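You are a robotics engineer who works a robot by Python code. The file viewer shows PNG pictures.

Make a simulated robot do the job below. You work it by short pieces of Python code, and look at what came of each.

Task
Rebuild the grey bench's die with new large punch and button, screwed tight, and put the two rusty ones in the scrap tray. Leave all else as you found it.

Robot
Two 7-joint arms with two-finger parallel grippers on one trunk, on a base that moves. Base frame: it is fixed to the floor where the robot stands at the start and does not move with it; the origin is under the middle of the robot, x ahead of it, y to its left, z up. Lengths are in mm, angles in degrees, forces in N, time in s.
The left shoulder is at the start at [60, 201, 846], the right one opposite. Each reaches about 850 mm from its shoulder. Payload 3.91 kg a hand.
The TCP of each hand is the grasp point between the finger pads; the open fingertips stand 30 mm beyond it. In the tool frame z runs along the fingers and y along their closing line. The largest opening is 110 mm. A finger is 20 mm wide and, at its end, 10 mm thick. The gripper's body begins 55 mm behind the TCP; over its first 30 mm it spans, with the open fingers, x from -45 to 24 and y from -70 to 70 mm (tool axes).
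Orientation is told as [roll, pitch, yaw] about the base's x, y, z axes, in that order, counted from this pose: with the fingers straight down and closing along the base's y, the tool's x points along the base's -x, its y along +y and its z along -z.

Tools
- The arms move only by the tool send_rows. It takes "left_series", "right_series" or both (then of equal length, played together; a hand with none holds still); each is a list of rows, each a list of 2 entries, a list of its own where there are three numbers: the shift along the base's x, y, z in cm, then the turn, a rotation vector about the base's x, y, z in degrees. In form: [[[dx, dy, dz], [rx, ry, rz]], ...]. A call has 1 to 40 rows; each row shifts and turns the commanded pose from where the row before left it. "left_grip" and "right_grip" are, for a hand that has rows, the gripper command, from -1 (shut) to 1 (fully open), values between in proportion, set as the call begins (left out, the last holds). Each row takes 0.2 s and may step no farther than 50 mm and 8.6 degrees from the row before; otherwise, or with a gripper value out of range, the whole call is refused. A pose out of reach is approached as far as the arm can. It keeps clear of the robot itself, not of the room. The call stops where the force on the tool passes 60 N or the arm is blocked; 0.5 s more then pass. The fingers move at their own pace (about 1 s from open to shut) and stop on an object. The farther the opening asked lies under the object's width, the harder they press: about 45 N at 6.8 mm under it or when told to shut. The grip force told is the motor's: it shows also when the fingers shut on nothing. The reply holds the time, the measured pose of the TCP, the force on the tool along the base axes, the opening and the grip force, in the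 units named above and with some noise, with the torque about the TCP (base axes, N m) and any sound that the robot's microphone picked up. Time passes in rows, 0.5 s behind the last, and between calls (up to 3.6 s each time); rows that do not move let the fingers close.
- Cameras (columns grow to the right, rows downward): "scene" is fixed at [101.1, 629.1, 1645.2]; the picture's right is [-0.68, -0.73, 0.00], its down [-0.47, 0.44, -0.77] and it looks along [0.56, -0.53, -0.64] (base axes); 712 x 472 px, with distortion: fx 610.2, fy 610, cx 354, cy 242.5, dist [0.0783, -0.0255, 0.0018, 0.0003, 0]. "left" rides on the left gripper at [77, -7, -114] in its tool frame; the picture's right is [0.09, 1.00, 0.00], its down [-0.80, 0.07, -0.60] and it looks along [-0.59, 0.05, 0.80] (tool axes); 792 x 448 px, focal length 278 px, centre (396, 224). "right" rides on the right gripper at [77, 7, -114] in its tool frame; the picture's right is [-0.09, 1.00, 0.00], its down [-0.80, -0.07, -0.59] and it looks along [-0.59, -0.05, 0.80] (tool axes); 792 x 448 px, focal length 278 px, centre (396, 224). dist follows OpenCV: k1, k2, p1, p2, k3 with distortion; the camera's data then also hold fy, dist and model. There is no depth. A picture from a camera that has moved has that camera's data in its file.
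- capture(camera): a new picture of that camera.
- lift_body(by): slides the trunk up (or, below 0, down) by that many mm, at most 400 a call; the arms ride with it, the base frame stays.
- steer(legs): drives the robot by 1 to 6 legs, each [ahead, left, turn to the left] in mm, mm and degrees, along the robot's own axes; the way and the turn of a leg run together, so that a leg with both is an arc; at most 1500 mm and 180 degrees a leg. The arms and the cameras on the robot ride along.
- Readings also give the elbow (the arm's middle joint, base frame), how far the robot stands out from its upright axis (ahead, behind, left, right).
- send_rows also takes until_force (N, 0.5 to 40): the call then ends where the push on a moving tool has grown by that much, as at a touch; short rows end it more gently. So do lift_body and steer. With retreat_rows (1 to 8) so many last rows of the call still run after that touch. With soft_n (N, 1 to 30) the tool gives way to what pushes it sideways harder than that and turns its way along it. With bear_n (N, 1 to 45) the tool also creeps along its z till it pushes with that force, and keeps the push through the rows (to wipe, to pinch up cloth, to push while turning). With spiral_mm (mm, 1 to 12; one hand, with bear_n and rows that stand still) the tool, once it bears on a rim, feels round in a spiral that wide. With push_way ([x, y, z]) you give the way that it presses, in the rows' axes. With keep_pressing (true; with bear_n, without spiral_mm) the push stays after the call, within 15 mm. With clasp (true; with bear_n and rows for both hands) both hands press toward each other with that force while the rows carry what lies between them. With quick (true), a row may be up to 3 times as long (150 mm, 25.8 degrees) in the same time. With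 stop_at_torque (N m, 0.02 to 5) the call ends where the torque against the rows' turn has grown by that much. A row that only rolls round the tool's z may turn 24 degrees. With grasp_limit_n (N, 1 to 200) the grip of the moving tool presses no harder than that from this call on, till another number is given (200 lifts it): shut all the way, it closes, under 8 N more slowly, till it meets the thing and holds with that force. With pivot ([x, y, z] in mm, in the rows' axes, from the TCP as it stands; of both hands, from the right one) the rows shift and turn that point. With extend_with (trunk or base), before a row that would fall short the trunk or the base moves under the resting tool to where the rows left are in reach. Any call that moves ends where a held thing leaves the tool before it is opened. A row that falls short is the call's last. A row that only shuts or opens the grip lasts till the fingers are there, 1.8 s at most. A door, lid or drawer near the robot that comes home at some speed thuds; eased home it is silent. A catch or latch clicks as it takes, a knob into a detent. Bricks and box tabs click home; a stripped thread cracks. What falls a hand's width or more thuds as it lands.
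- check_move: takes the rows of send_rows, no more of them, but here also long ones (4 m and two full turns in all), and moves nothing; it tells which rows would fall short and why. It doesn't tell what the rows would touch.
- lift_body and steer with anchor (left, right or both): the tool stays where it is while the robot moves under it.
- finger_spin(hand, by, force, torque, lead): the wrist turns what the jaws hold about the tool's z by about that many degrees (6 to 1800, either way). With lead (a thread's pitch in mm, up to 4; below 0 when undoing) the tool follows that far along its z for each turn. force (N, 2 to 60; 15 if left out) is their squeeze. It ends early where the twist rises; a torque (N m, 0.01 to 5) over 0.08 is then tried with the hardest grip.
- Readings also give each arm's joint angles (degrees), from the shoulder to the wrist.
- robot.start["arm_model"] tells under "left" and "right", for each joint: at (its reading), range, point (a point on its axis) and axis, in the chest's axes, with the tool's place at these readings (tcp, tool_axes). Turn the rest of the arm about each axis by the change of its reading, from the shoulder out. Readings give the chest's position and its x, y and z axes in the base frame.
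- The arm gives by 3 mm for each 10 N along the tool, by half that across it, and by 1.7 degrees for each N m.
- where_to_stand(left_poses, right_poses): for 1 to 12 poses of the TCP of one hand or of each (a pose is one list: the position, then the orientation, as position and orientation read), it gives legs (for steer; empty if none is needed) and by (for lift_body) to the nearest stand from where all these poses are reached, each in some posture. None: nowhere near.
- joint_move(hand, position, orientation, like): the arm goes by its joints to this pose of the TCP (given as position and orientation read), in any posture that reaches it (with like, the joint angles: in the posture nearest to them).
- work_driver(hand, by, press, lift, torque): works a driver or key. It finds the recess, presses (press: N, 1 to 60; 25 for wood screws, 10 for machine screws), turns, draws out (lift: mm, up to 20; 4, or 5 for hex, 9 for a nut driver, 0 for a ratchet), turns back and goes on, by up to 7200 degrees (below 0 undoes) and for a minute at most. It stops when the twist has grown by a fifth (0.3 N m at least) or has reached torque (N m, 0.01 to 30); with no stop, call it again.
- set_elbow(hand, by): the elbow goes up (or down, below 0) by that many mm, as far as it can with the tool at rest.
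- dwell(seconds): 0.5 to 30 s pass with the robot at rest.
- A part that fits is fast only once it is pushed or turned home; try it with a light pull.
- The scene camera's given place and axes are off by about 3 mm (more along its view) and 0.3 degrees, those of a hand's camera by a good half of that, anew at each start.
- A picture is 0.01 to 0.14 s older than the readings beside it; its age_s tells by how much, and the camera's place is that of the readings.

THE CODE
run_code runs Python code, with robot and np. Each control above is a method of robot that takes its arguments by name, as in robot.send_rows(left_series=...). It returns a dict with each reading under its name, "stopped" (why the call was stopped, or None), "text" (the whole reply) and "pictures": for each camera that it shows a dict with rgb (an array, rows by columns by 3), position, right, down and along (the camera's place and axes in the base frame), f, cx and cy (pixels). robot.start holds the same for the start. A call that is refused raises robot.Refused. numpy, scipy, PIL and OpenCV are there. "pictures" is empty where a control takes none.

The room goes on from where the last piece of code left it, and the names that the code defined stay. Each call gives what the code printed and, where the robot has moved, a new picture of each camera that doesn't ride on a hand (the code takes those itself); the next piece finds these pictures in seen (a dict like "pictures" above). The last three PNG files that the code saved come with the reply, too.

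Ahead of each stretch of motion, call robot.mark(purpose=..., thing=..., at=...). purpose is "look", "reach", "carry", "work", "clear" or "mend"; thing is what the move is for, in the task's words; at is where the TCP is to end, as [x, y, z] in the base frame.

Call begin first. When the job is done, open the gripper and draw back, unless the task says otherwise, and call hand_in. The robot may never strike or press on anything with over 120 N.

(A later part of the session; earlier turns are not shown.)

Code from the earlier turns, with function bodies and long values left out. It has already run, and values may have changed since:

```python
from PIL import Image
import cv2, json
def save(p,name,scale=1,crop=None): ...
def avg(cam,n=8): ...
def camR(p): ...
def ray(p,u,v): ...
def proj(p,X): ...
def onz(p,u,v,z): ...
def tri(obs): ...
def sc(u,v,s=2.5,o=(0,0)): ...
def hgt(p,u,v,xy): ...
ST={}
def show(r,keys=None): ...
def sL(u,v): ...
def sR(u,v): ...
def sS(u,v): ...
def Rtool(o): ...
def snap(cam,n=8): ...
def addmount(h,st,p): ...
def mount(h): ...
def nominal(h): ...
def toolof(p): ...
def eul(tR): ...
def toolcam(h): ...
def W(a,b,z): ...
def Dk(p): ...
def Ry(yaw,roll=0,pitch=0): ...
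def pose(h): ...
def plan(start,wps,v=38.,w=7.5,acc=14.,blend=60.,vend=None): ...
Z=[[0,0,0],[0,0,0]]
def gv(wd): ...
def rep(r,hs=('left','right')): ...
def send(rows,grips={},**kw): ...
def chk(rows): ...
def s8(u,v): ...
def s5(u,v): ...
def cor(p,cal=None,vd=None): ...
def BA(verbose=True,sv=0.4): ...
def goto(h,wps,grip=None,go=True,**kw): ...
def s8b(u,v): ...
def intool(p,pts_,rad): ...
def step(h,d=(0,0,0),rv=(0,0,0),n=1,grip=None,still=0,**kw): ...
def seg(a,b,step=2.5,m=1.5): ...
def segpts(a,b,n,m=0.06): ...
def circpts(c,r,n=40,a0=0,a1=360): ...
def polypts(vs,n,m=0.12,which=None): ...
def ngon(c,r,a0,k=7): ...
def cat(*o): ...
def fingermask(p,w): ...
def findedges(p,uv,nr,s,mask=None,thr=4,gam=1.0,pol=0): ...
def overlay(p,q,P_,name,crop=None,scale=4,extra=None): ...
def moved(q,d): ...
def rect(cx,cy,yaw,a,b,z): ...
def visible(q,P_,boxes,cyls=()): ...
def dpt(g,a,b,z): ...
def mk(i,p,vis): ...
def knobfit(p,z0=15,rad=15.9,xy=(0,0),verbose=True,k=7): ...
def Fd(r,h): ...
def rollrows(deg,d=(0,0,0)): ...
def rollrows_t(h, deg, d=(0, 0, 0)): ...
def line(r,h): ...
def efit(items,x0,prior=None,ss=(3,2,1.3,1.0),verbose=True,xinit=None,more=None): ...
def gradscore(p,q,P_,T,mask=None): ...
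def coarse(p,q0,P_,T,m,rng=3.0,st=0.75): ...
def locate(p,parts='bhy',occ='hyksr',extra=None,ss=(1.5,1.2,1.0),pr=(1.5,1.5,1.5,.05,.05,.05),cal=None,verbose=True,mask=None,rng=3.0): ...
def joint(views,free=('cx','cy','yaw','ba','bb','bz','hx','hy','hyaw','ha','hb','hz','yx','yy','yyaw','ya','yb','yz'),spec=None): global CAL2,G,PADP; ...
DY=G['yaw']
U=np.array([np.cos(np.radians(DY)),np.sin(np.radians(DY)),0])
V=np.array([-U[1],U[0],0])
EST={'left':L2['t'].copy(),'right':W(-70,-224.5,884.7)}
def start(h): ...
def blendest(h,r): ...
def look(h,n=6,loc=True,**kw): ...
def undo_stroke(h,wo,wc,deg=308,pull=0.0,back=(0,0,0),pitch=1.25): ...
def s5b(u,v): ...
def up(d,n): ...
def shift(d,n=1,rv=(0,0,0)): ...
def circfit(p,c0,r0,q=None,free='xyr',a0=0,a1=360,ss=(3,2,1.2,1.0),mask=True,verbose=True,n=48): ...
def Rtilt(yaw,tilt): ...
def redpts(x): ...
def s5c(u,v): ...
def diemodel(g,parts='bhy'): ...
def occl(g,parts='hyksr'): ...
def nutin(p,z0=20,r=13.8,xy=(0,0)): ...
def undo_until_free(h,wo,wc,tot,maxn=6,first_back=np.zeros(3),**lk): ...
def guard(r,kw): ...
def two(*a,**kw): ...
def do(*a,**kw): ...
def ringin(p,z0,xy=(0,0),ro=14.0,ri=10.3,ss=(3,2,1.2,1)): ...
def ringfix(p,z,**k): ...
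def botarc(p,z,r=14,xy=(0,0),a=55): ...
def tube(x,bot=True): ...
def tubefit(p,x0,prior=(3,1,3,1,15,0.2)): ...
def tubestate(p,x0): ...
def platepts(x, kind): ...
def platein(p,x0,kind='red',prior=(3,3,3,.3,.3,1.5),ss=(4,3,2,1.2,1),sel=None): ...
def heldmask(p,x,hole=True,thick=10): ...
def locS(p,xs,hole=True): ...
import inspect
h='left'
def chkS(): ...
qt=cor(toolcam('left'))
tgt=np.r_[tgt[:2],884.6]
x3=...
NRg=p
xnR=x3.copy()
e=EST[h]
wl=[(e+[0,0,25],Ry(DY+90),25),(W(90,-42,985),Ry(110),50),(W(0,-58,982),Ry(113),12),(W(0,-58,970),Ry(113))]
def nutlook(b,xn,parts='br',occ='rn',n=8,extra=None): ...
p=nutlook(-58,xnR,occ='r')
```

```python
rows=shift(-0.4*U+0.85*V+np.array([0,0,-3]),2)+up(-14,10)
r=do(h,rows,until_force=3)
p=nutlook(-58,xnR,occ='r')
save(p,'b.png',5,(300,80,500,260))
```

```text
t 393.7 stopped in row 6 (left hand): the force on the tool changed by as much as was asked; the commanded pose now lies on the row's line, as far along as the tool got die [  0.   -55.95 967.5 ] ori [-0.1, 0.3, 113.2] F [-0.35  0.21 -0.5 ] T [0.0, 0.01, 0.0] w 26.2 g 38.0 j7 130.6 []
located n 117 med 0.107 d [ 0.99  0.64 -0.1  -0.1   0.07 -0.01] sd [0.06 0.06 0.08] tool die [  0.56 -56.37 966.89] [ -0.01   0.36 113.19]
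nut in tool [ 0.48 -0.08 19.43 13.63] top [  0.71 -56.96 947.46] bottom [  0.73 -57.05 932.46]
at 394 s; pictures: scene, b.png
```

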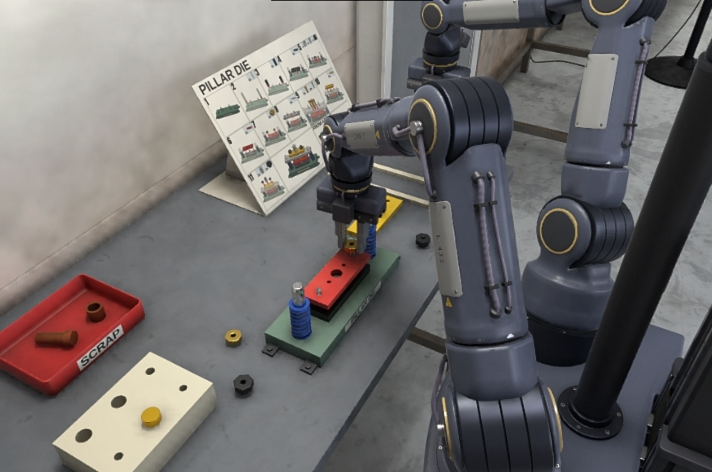

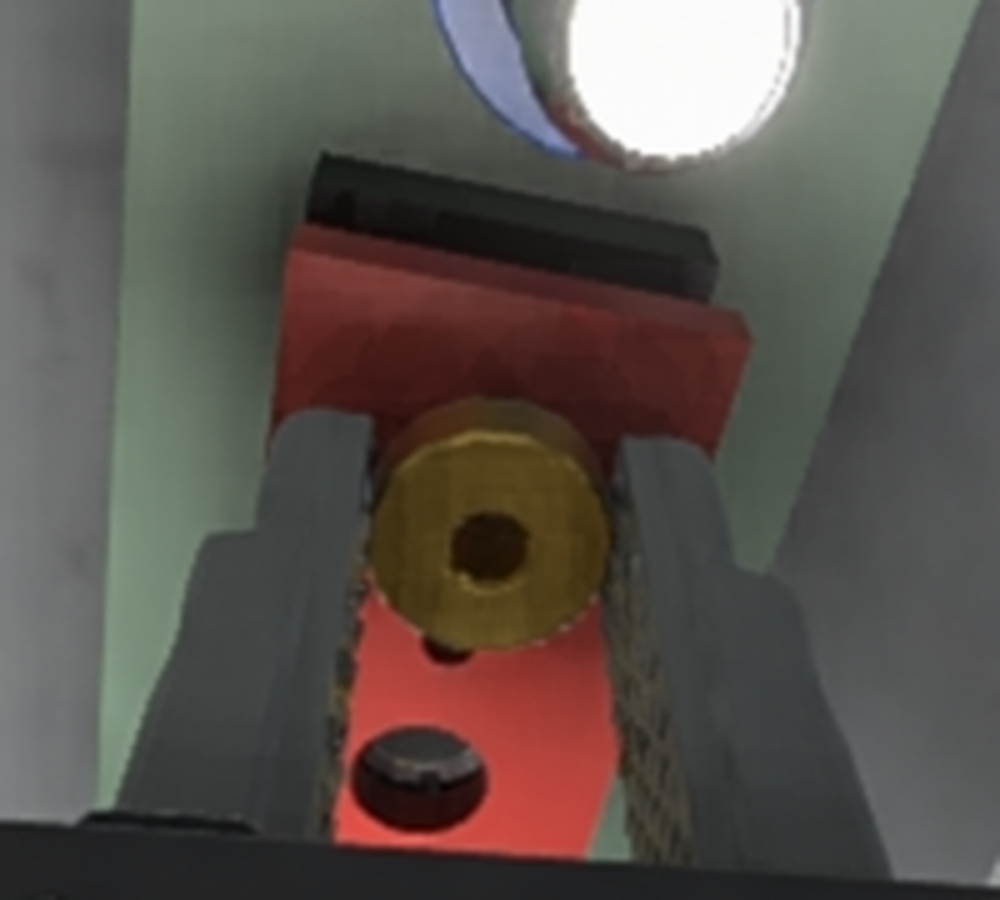

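```python
r=do(h,shift(-0.8*U-0.95*V+np.array([0,0,-1.0]),1))
p=nutlook(-58,xnR,occ='r')
```

```text
t 394.2 None die [ -2.84 -57.37 965.6 ] ori [-0.3, 0.3, 113.1] F [ 1.14 -0.04  0.4 ] T [0.01, -0.05, -0.02] w 26.2 g 38.6 j7 130.8 []
located n 112 med 0.118 d [ 1.5  -1.44  0.3  -0.09  0.05 -0.03] sd [0.07 0.07 0.08] tool die [ -0.58 -58.   966.15] [ -0.05   0.31 113.19]
nut in tool [ 0.51 -0.08 19.43 13.62] top [ -0.41 -58.59 946.72] bottom [ -0.39 -58.68 931.72]
at 394 s; pictures: scene
```

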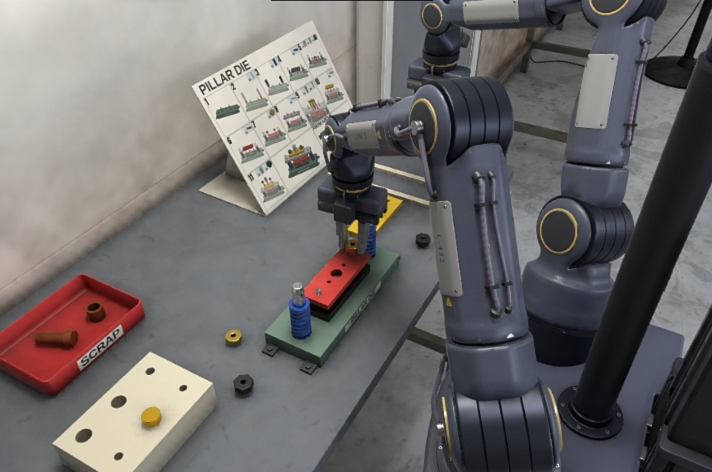

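```python
rows=shift(0.25*U+0.4*V+np.array([0,0,-0.8]),1)+up(-11,11)
r=do(h,rows,until_force=5)
p=nutlook(-58,xnR,occ='r')
save(p,'b.png',5,(300,80,500,260))
```

```text
t 396.4 stopped in row 8 (left hand): the force on the tool changed by as much as was asked; the commanded pose now lies on the row's line, as far along as the tool got die [  0.03 -56.89 960.8 ] ori [-0.4, 0.5, 113.0] F [ 4.67 -2.17  0.3 ] T [-0.03, -0.14, -0.05] w 26.2 g 38.0 j7 130.6 []
located n 110 med 0.114 d [ 0.87 -1.08  0.68 -0.08  0.05 -0.02] sd [0.06 0.07 0.08] tool die [  0.29 -58.57 960.11] [ -0.35   0.52 113.19]
nut in tool [ 0.79 -0.02 19.43 13.55] top [  0.54 -59.51 940.69] bottom [  0.64 -59.64 925.69]
at 396 s; pictures: scene, b.png
```

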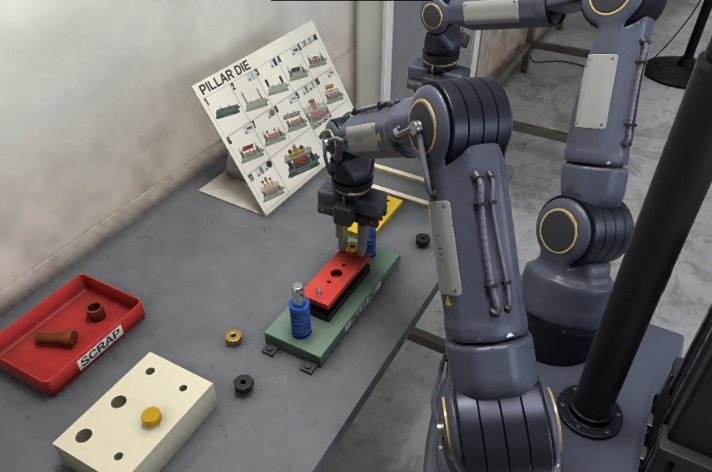

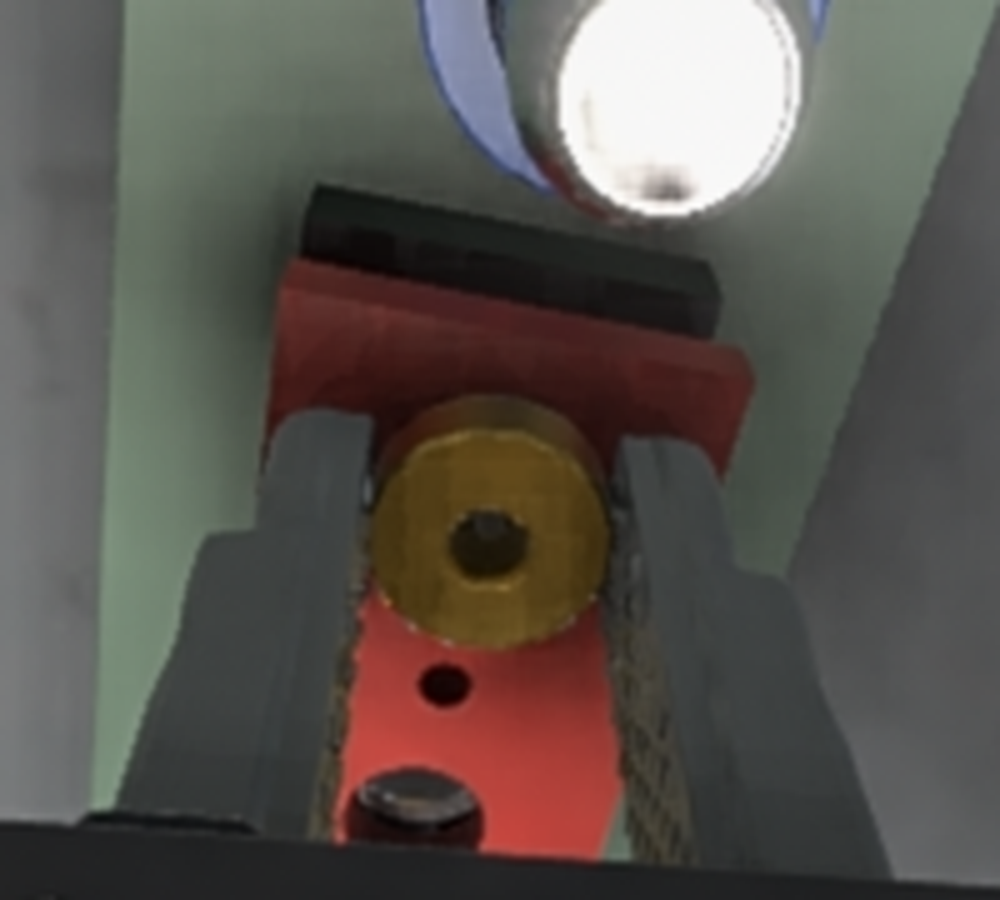

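```python
robot.mark(purpose='work',thing='brass nut',at=W(0,-58,953).tolist())
r=do(h,shift(0.7*U-0.3*V+np.array([0,0,-1.2]),2)+[Z]*2)
p=nutlook(-58,xnR,occ='r')
save(p,'b.png',5,(300,80,500,260))
```

```text
t 397.2 None die [  0.03 -56.89 960.8 ] ori [-0.4, 0.5, 113.0] F [ 1.41 -3.26  2.9 ] T [0.02, -0.1, -0.05] w 26.2 g 38.2 j7 130.6 []
   mean F [ 1.48 -3.31  2.53]
located n 110 med 0.108 d [ 0.79 -1.14  0.66 -0.09  0.04 -0.02] sd [0.06 0.07 0.08] tool die [  0.29 -58.54 960.05] [ -0.36   0.55 113.15]
nut in tool [ 0.84 -0.08 19.43 13.56] top [  0.6  -59.54 940.64] bottom [  0.71 -59.67 925.64]
at 397 s; pictures: scene, b.png
```

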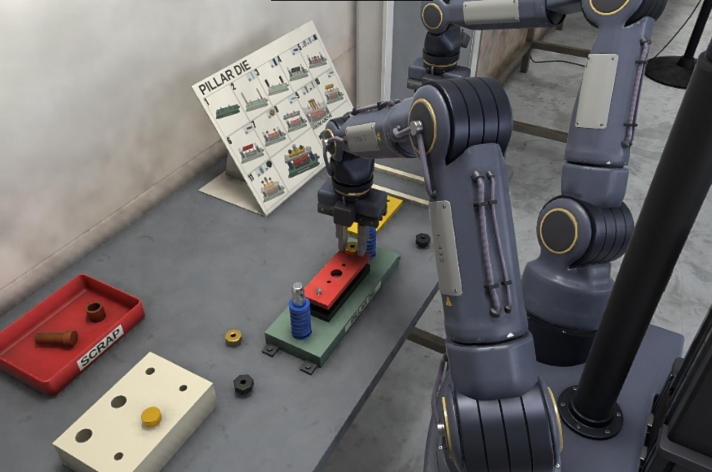

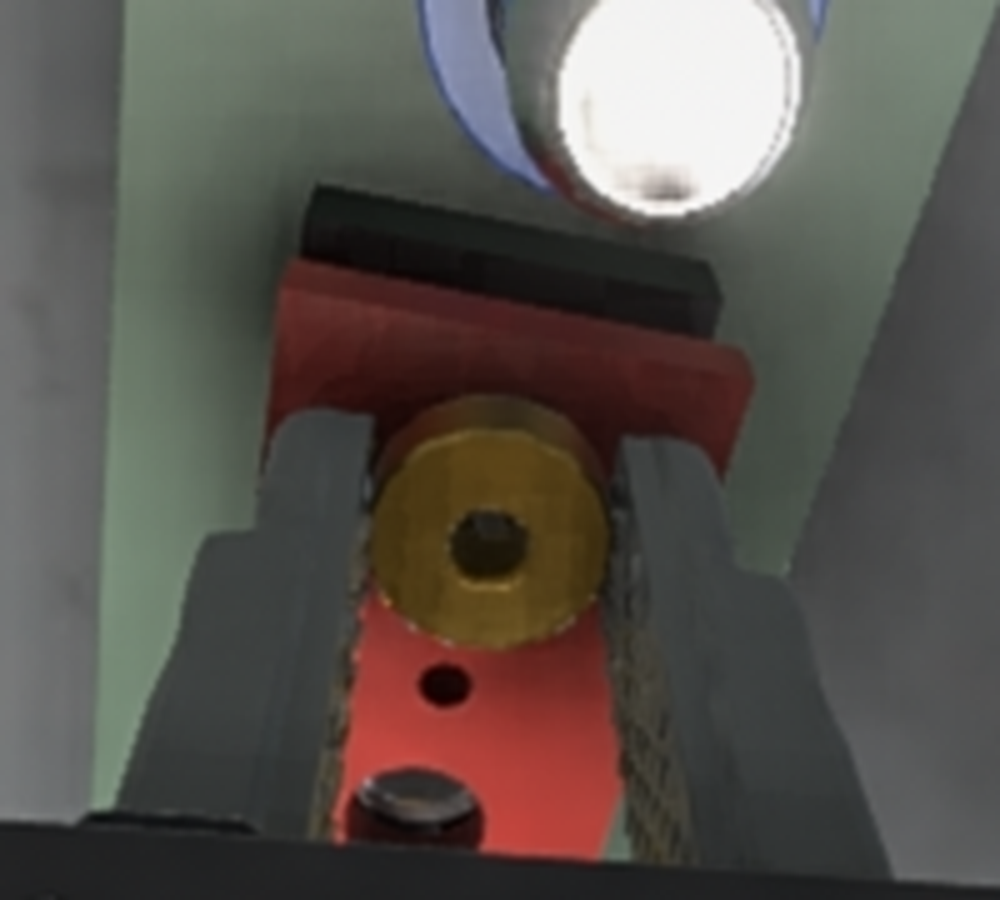

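```python
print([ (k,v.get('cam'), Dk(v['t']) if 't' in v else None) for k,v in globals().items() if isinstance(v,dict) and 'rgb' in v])
p=nutlook(-58,xnR,occ='r',n=24)
def enh(p,crop,scale,g=0.6,gain=1.0):
    a=p['flt'][crop[1]:crop[3],crop[0]:crop[2]]/255.
    a=np.clip(a*gain,0,1)**g
    return cv2.resize((a*255).astype(np.uint8),None,fx=scale,fy=scale,interpolation=cv2.INTER_CUBIC)
crop=(365,152,431,218); sc=15
im=enh(p,crop,sc,0.6,1.8)
for P_,col in ((circpts(W(0,-58,930),3.15,40)[0],(255,0,255)),(circpts(W(0,-58,929),4.0,40)[0],(0,255,255))):
    for uv in proj(p['q'],P_): cv2.circle(im,(int((uv[0]-crop[0])*sc),int((uv[1]-crop[1])*sc)),2,col,-1)
Image.fromarray(np.hstack([im,enh(NRg,crop,sc,0.6,1.8)])).save('a.png')
overlay(p,p['q'],p['used'],'b.png',(250,0,560,260),4)
```

```text
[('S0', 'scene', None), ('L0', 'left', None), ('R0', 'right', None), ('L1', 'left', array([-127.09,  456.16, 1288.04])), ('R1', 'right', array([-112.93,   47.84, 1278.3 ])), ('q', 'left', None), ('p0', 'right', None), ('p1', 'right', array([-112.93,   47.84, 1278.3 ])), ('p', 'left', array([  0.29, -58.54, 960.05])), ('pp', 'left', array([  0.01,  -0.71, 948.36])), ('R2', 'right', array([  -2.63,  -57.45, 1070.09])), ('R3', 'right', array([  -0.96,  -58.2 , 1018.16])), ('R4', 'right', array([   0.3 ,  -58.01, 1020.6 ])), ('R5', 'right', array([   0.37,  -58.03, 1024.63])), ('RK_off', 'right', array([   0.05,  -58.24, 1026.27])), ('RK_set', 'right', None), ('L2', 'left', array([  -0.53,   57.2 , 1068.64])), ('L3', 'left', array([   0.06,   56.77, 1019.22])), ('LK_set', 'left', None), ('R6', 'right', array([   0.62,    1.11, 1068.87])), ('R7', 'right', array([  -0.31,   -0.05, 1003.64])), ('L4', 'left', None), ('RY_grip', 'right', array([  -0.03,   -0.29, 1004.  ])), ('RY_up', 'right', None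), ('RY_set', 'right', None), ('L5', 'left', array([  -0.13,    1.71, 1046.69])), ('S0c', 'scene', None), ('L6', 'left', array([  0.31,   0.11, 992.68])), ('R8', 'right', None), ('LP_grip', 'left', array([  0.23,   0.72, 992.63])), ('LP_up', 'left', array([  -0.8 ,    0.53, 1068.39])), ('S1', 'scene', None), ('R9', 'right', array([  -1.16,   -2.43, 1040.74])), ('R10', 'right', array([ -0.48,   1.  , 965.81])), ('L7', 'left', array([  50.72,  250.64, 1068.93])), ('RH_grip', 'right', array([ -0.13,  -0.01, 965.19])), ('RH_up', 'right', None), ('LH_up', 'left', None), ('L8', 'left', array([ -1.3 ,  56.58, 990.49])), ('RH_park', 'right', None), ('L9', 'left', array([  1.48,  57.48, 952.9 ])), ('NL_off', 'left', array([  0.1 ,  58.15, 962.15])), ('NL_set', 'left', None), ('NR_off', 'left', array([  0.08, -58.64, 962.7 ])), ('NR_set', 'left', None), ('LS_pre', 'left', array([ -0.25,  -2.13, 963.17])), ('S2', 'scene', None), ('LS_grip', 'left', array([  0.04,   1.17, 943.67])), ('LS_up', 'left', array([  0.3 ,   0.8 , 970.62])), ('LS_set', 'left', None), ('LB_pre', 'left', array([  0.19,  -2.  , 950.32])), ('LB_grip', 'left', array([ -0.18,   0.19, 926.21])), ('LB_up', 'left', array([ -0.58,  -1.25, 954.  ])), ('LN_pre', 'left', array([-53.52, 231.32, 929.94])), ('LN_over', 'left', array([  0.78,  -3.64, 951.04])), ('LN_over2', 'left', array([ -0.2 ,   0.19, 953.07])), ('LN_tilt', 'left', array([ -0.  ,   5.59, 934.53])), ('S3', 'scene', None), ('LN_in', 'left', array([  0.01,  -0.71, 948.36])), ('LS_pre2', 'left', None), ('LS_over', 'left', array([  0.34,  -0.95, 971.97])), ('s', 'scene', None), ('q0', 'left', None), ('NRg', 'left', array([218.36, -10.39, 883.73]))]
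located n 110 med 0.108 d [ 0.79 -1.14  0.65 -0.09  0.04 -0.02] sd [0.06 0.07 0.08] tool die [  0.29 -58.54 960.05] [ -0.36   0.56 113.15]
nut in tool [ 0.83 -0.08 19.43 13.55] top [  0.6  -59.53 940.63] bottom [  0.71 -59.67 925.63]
at 397 s; pictures: a.png, b.png
```

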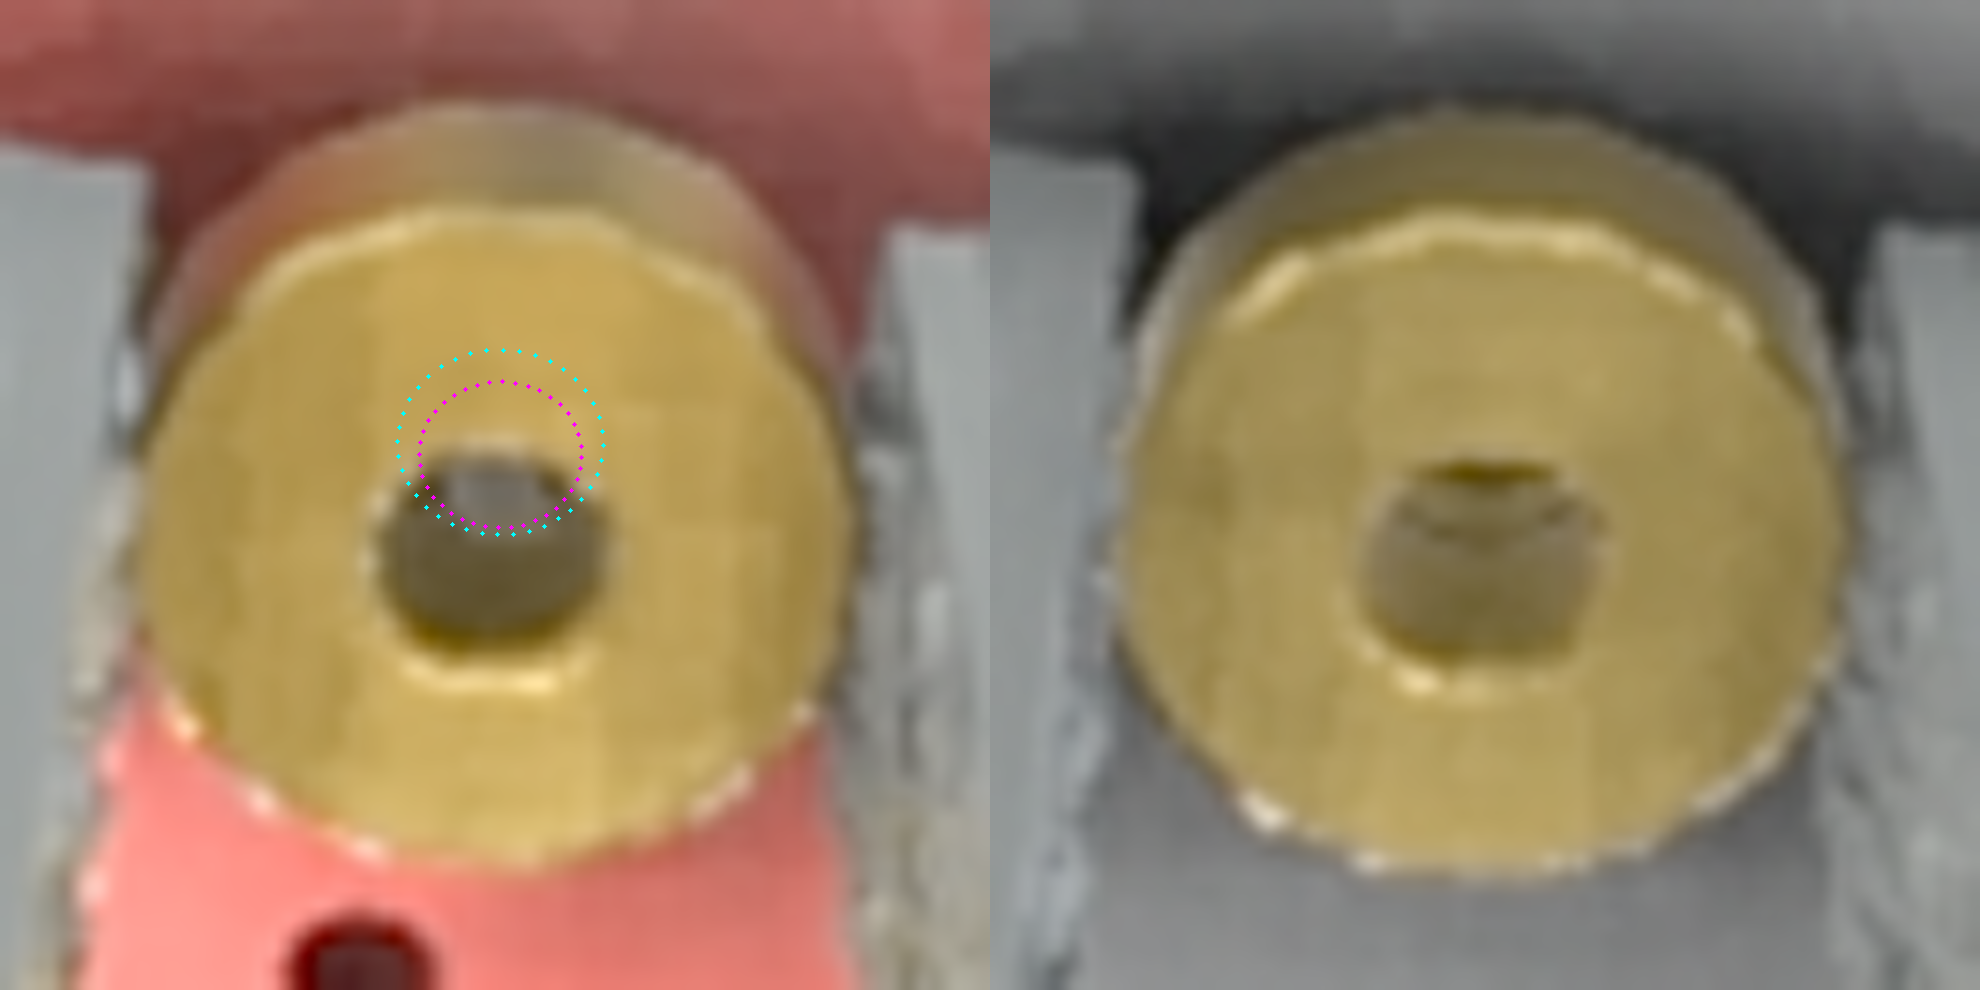

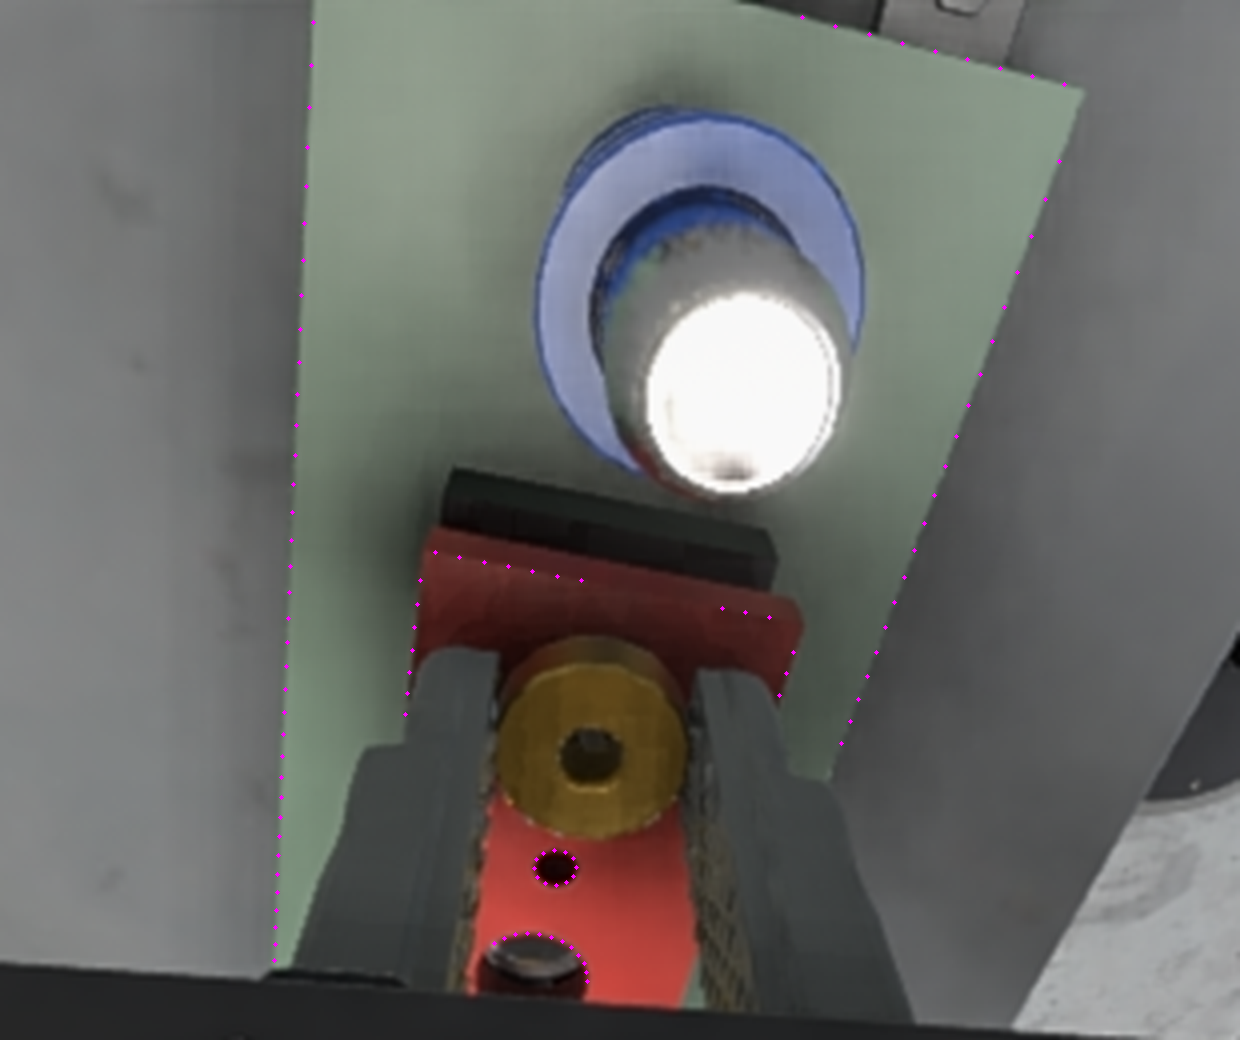

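```python
r=do(h,rollrows(-308,0.2*U-0.4*V+np.array([0,0,-1.07-0.3]))+[Z]*2,stop_at_torque=0.3)
print(r['left_joint angles'])
xnR=np.array([-0.4,-0.1,21.5,13.8])
p=nutlook(-58,xnR,occ='r')
overlay(p,p['q'],p['used'],'b.png',None,1.7)
```

```text
t 400.3 None die [  0.44 -58.28 958.3 ] ori [-0.2, 0.6, 164.9] F [ 2.63 -0.29  1.9 ] T [-0.02, -0.06, -0.02] w 26.2 g 38.2 j7 -139.8 []
   mean F [ 2.39 -0.76  1.93]
[-18.0, 56.3, 39.7, 84.2, -48.7, 73.1, -139.8]
located n 164 med 0.122 d [ 1.02 -0.52 -0.92  0.    0.1   0.06] sd [0.06 0.06 0.08] tool die [  0.75 -58.21 958.5 ] [ -0.1    0.48 165.02]
nut in tool [-0.58 -0.22 21.5  13.96] top [  0.54 -57.78 937.  ] bottom [  0.66 -57.82 922.  ]
at 400 s; pictures: scene, b.png
```

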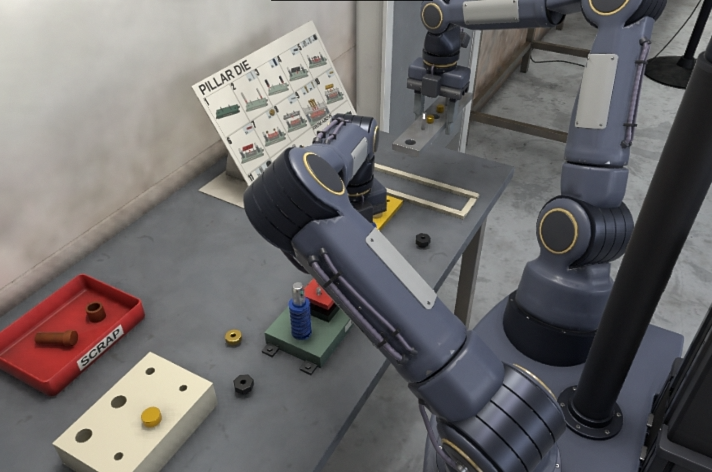

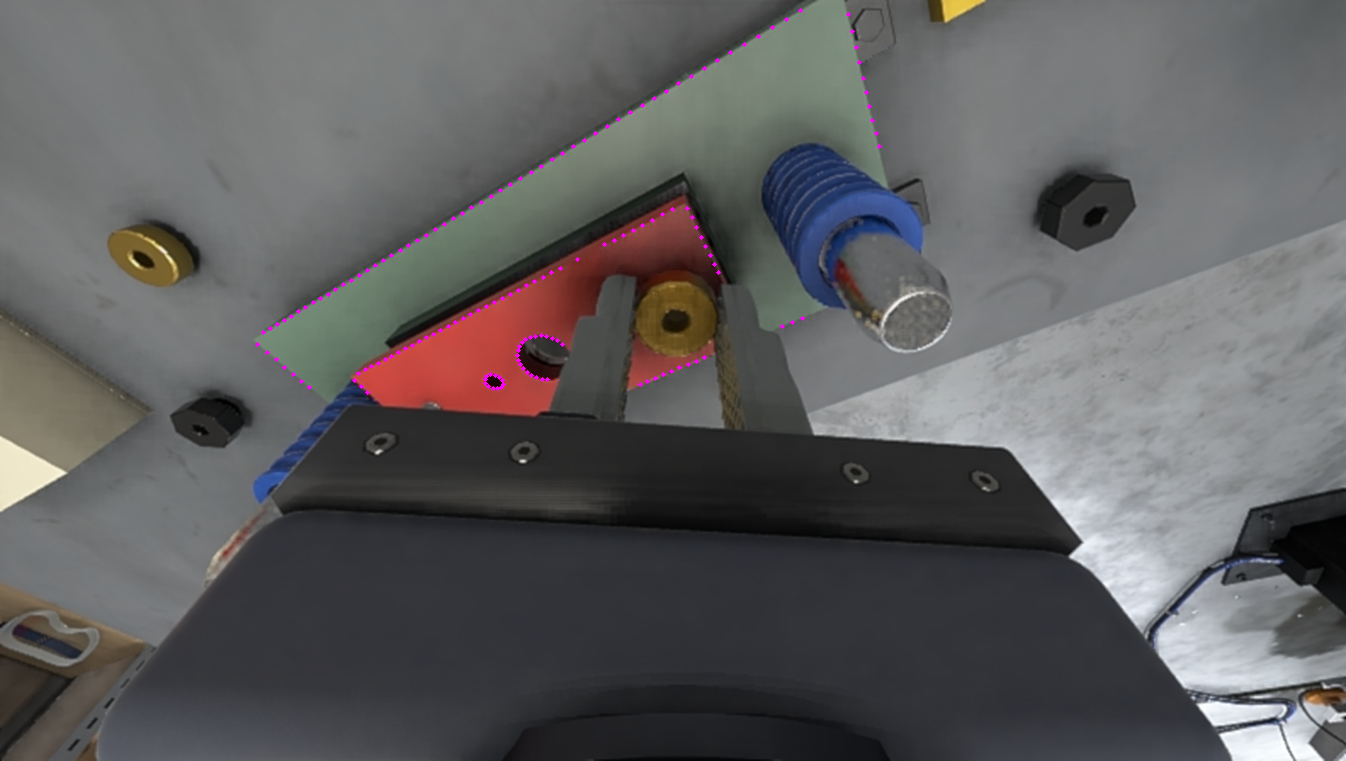

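```python
def on_stroke(h,wo,wc,deg=308,back=(0,0,0),pitch=1.25,tq=0.25,fwd=None):
    r=do(h,[Z]*2+rollrows(deg,back),wo)
    f=fwd or deg
    r=do(h,[Z]*3+rollrows(-f,[0,0,-pitch*f/360]),wc,stop_at_torque=tq)
    return r
for i in range(3):
    r=on_stroke(h,36,22,back=(-0.15*U+[0,0,0.4]) if i==0 else (0,0,0))
    p=nutlook(-58,xnR,occ='r',n=4)
    if r['stopped']: break
x=efit([(p,lambda x:(qt,*circpts(x[:3],13.97,48)),fingermask(p,p['w']-1))],xnR[:3],[3,3,3],ss=(2,1.2,1))
print(Dk(p['t']+p['R']@x))
save(p,'b.png',5,(300,80,500,260))
```

```text
t 404.4 None die [ -0.91 -57.55 957.8 ] ori [-0.2, 0.3, 113.0] F [-0.1   0.35  0.3 ] T [0.01, -0.04, -0.02] w 36.1 g 0.0 j7 131.1 []
 t 408.5 None die [  0.62 -56.66 956.8 ] ori [0.0, 0.4, 164.9] F [-0.52 -2.04  2.2 ] T [-0.03, -0.04, 0.04] w 26.8 g 26.1 j7 -139.7 []
located n 166 med 0.119 d [ 1.1  -0.65 -0.36 -0.09  0.07  0.15] sd [0.05 0.06 0.08] tool die [  0.49 -57.98 956.64] [  0.06   0.24 165.12]
nut in tool [-0.28  0.23 21.5  13.86] top [  0.2  -58.1  935.14] bottom [  0.24 -58.15 920.14]
 t 412.2 None die [ -0.67 -57.1  957.5 ] ori [0.1, 0.1, 113.2] F [-0.24 -0.45 -0.1 ] T [-0.02, 0.01, 0.0] w 35.6 g 0.2 j7 130.8 []
 t 416.2 None die [ -0.99 -56.79 956.2 ] ori [-0.1, 0.1, 165.0] F [-1.77 -1.34  0.4 ] T [-0.05, -0.04, 0.02] w 27.1 g 26.7 j7 -139.1 []
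located n 164 med 0.118 d [ 1.82  1.45  0.35 -0.04  0.11  0.03] sd [0.05 0.06 0.08] tool die [ -0.41 -57.48 955.35] [ -0.02   0.12 165.09]
nut in tool [ 0.74  0.03 21.5  13.86] top [  0.24 -57.91 933.85] bottom [  0.27 -57.92 918.85]
 t 420.1 None die [  0.69 -57.1  955.2 ] ori [-0.1, 0.5, 113.3] F [-0.51  0.05 -0.4 ] T [0.03, 0.02, 0.04] w 36.2 g 0.1 j7 130.8 []
 t 424.2 None die [ -2.04 -56.47 955.5 ] ori [-0.1, 0.1, 164.8] F [-1.32 -1.58  0.1 ] T [-0.02, -0.1, 0.01] w 26.5 g 25.8 j7 -139.2 []
located n 163 med 0.131 d [ 0.88 -1.03 -0.28 -0.04  0.13  0.21] sd [0.05 0.06 0.07] tool die [  0.04 -57.76 953.88] [ -0.02   0.06 165.09]
nut in tool [-0.1  -0.01 21.5  13.82] top [ -0.02 -57.7  932.38] bottom [ -0.01 -57.71 917.38]
efit n [28] med 0.184 x [-1.1   0.17 23.34] sd [0.24 0.1  0.44]
[ -0.96 -57.32 930.53]
at 424 s; pictures: scene, b.png
```

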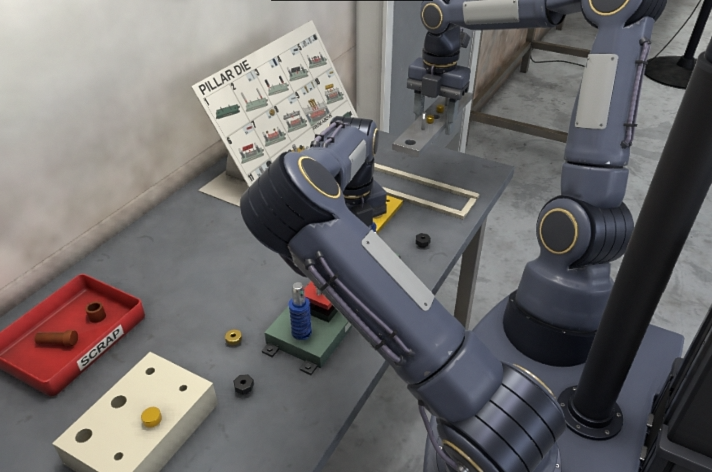

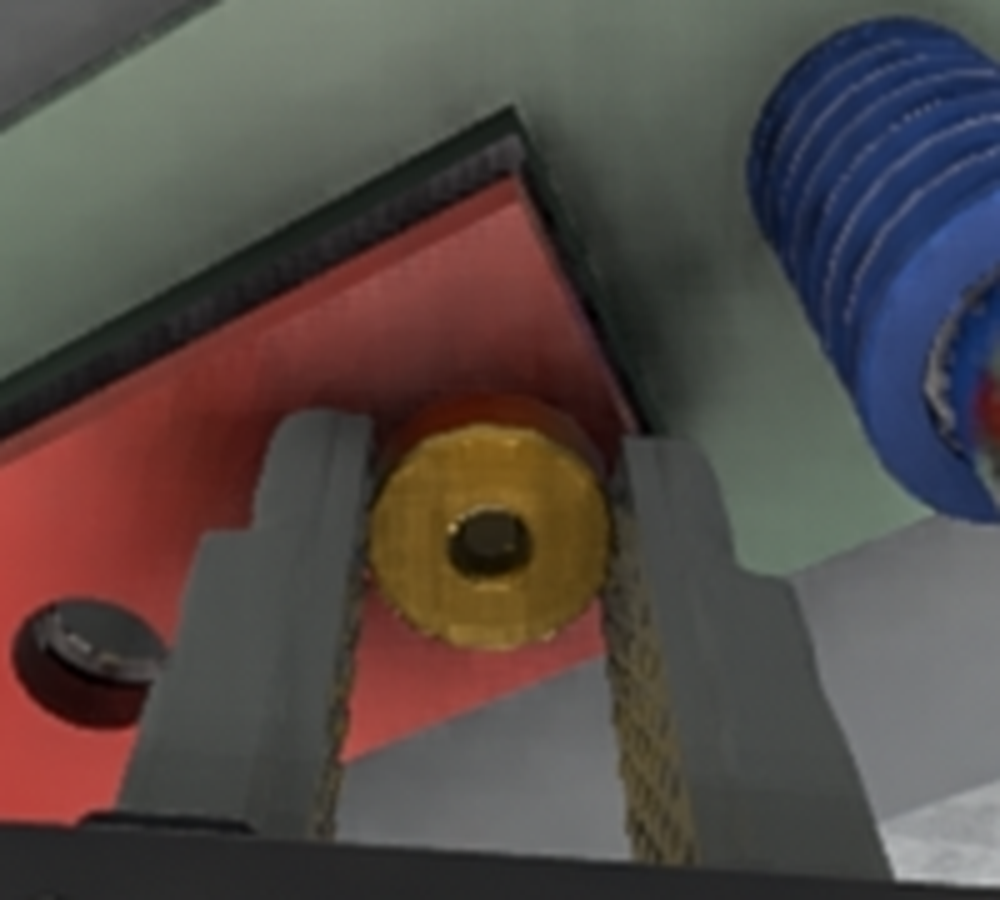

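```python
def slowroll(deg,step=10,d=(0,0,0)):
    n=int(np.ceil(abs(deg)/step)); return [[(np.array(d,float)/10/n).round(5).tolist(),[0,0,deg/n]]]*n
r=do(h,[Z]*2+rollrows(308,[0,0,0.3]),36)
r=do(h,[Z]*3+slowroll(-308,11,[0,0,-1.07]),18,stop_at_torque=0.3)
print(r['text'])
p=nutlook(-58,xnR,occ='r',n=4)
save(p,'b.png',5,(300,80,500,260))
```

```text
t 428.1 None die [ -0.11 -58.   954.  ] ori [-0.2, 0.0, 113.5] F [0.71 0.93 0.  ] T [0.01, 0.02, -0.02] w 35.7 g 0.1 j7 130.9 []
 t 434.5 stopped in row 26 (left hand): the torque grew by the amount asked; the commanded pose is now the measured one die [ -0.53 -59.03 952.5 ] ori [0.1, 0.3, -122.8] F [ 1.15 -1.71 -0.1 ] T [-0.05, -0.09, -0.31] w 26.3 g 43.6 j7 -72.8 []
t: 434.5
left_position: [716.4, 48.1, 952.5]
left_orientation: [0.1, 0.3, -122.8]
left_contact_force: [1.6, -1.3, -0.1]
left_ft_torque: [-0.05, -0.09, -0.31]
left_grip_width: 26.3
left_grasp_force: 43.6
left_joint angles: [-24.8, 53.2, 27.7, 84.3, -39.7, 67.8, -72.8]
left_elbow: [524.7, 270.5, 1272.0]
right_position: [793.6, -252.3, 1060.8]
right_orientation: [0.0, 0.0, 107.1]
right_contact_force: [0.3, 0.9, -16.2]
right_ft_torque: [0.01, -0.01, 0.03]
right_grip_width: 56.0
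right_grasp_force: 44.9
right_joint angles: [31.7, 10.0, 13.9, 90.3, -22.2, 74.5, -102.9]
right_elbow: [489.4, -272.2, 1349.3]
left joints allow a turn about the tool's z of: [110.0, -310.0]
trunk travel left (down, up): [-492.0, 98.0]
robot x, y, heading: [281.9, 20.6, 17.2]
stands out: [501.0, 287.0, 292.0, 519.0]
chest position: [284.8, 21.4, 1047.5]
chest axes: [[0.9542, 0.2992, -0.0026], [-0.2991, 0.9542, 0.0021], [0.0031, -0.0013, 1.0]]
stopped in row 26 (left hand): the torque grew by the amount asked; the commanded pose is now the measured one
located n 199 med 0.142 d [ 0.66 -0.7  -0.32 -0.05  0.15  0.03] sd [0.03 0.05 0.05] tool die [ -0.13 -58.35 952.66] [   0.02    0.28 -122.86]
nut in tool [-0.2   0.41 21.5  13.9 ] top [  0.07 -58.74 931.16] bottom [  0.13 -58.69 916.16]
at 435 s; pictures: scene, b.png
```

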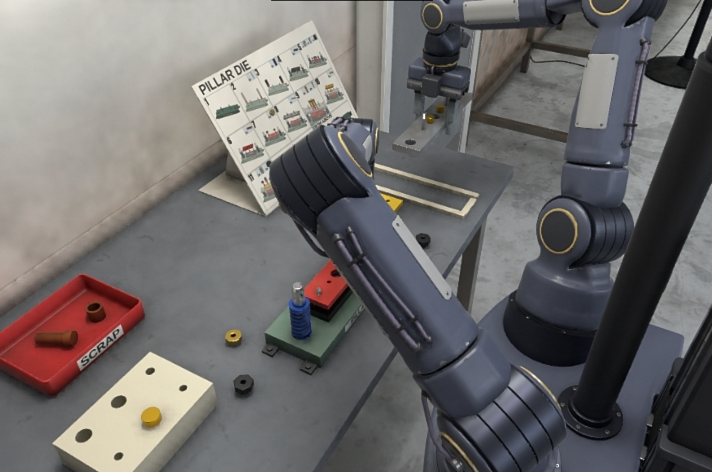

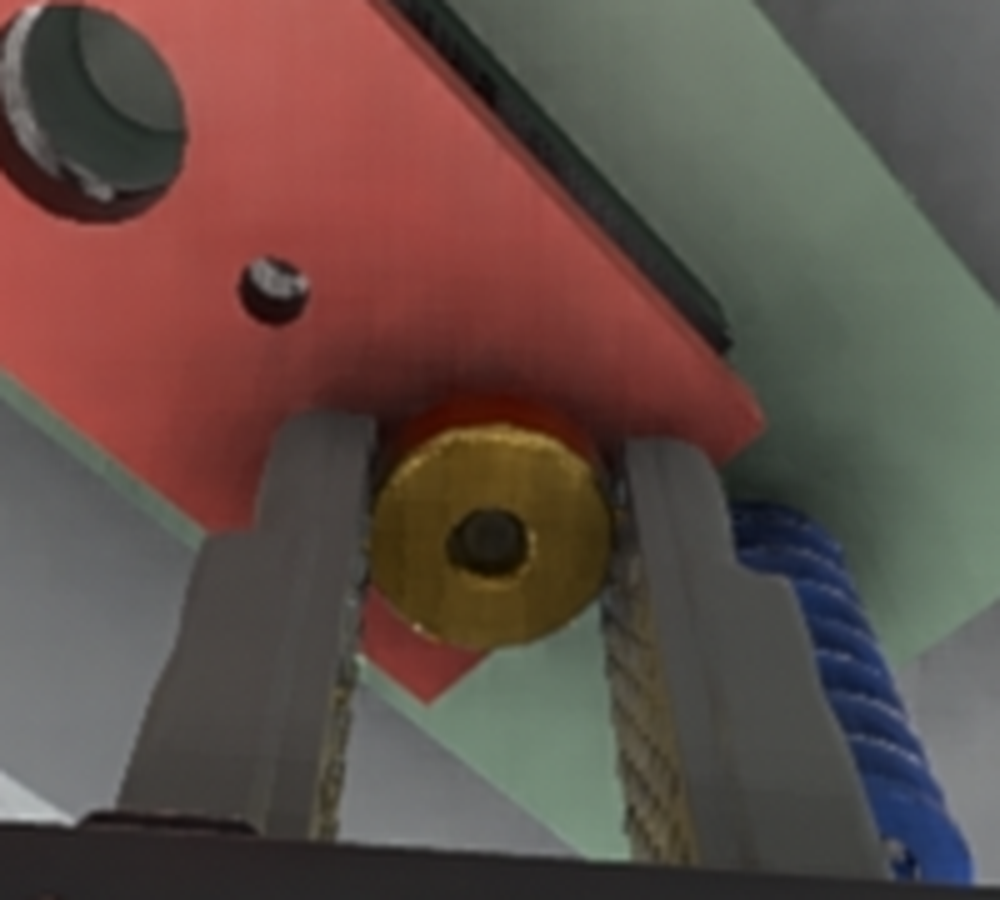

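```python
r=do(h,slowroll(-3,1)+[Z]*2)
print([l for l in r['text'].split('\n') if 'torque' in l or 'mean' in l])
```

```text
t 435.7 None die [ -0.25 -58.8  952.5 ] ori [0.0, 0.2, -124.6] F [-0.82 -1.32 -0.4 ] T [-0.12, -0.07, 0.27] w 26.3 g 43.6 j7 -74.4 []
   mean F [-0.18 -2.1   0.06]
['left_mean force: [0.44, -2.06, 0.06]', 'left_ft_torque: [-0.12, -0.07, 0.27]', 'right_mean force: [0.09, 0.11, -15.88]', 'right_ft_torque: [0.0, 0.03, 0.01]']
at 436 s; pictures: scene
```

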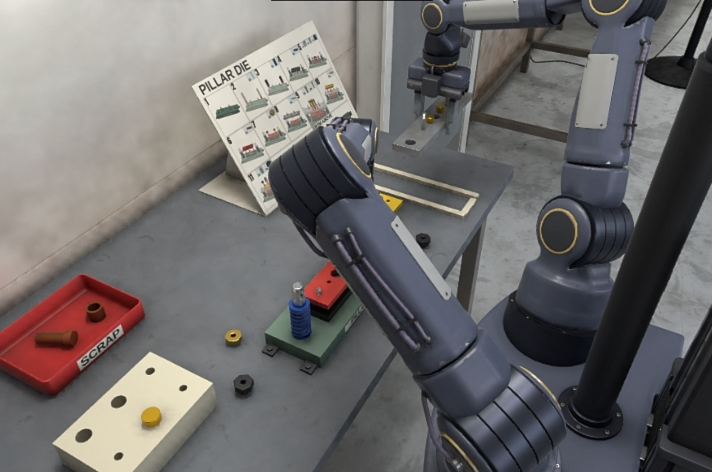

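```python
r=do(h,slowroll(-6,1.5)+[Z]*2)
p=snap('left',4); save(p,'b.png',5,(300,80,500,260))
```

```text
t 437.1 None die [  0.52 -57.67 952.8 ] ori [0.1, 0.0, -130.5] F [-1.9  -0.04 -1.3 ] T [-0.17, -0.08, 0.41] w 26.1 g 44.0 j7 -80.0 []
   mean F [-0.82 -1.14  0.13]
at 437 s; pictures: scene, b.png
```

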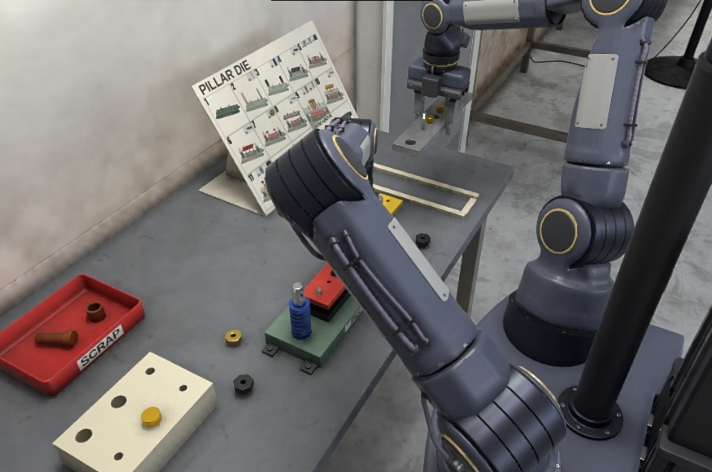

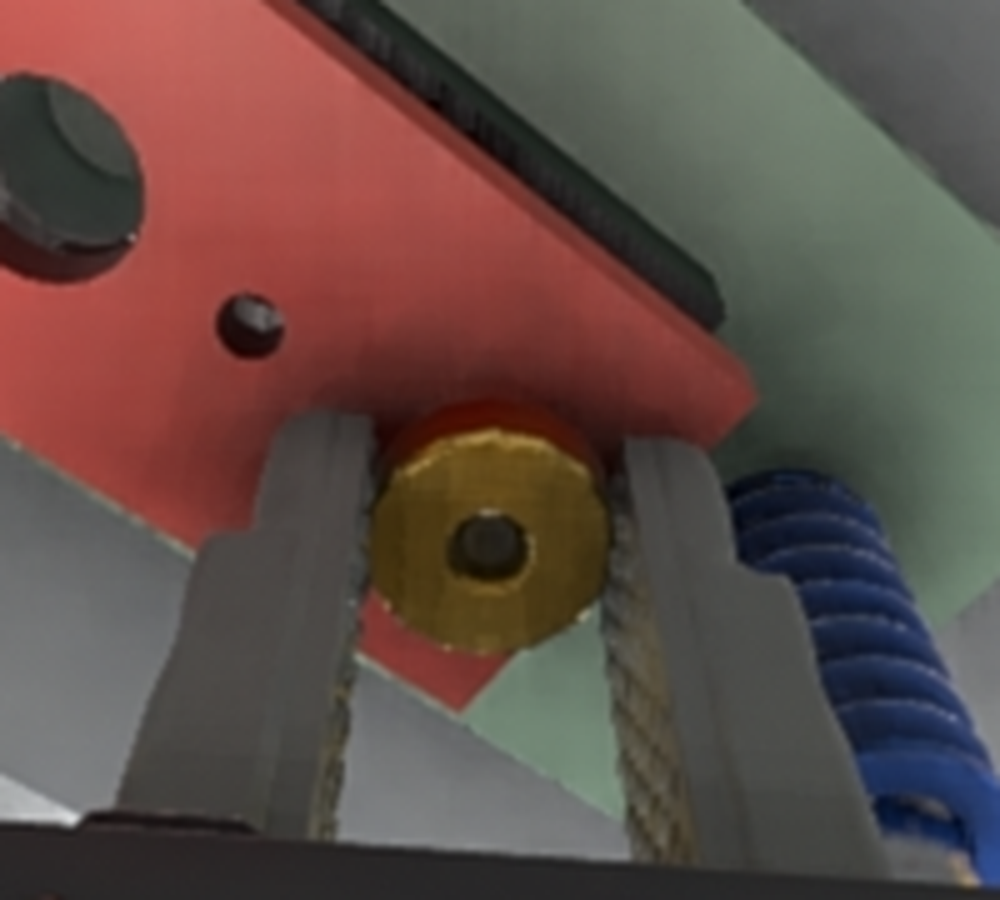

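```python
p=nutlook(-58,xnR,occ='r',n=4)
robot.mark(purpose='clear',thing='brass nut',at=W(0,-58,980).tolist())
r=do(h,[Z]*2+up(8,1),44)
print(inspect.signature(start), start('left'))
wl=[(W(0,-58,982),Ry(-122),15),(W(112,70,975),Ry(-30),50),(W(105,165,935),Ry(40),20),(W(105,165,912),Ry(45))]
rows=two(None,wl,go=False,pl=dict(v=32,w=8.4))
robot.mark(purpose='reach',thing='brass nut',at=W(105,165,885).tolist())
```

```text
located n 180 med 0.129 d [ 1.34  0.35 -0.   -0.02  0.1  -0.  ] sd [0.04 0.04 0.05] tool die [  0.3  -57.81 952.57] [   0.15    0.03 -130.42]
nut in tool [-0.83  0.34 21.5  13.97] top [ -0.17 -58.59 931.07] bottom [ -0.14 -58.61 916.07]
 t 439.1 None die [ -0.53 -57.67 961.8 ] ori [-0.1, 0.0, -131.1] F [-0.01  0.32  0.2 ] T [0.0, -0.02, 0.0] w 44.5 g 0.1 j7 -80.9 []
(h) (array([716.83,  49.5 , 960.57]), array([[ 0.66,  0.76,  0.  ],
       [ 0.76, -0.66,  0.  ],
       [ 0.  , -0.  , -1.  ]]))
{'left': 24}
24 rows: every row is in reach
at 439 s; pictures: scene
```

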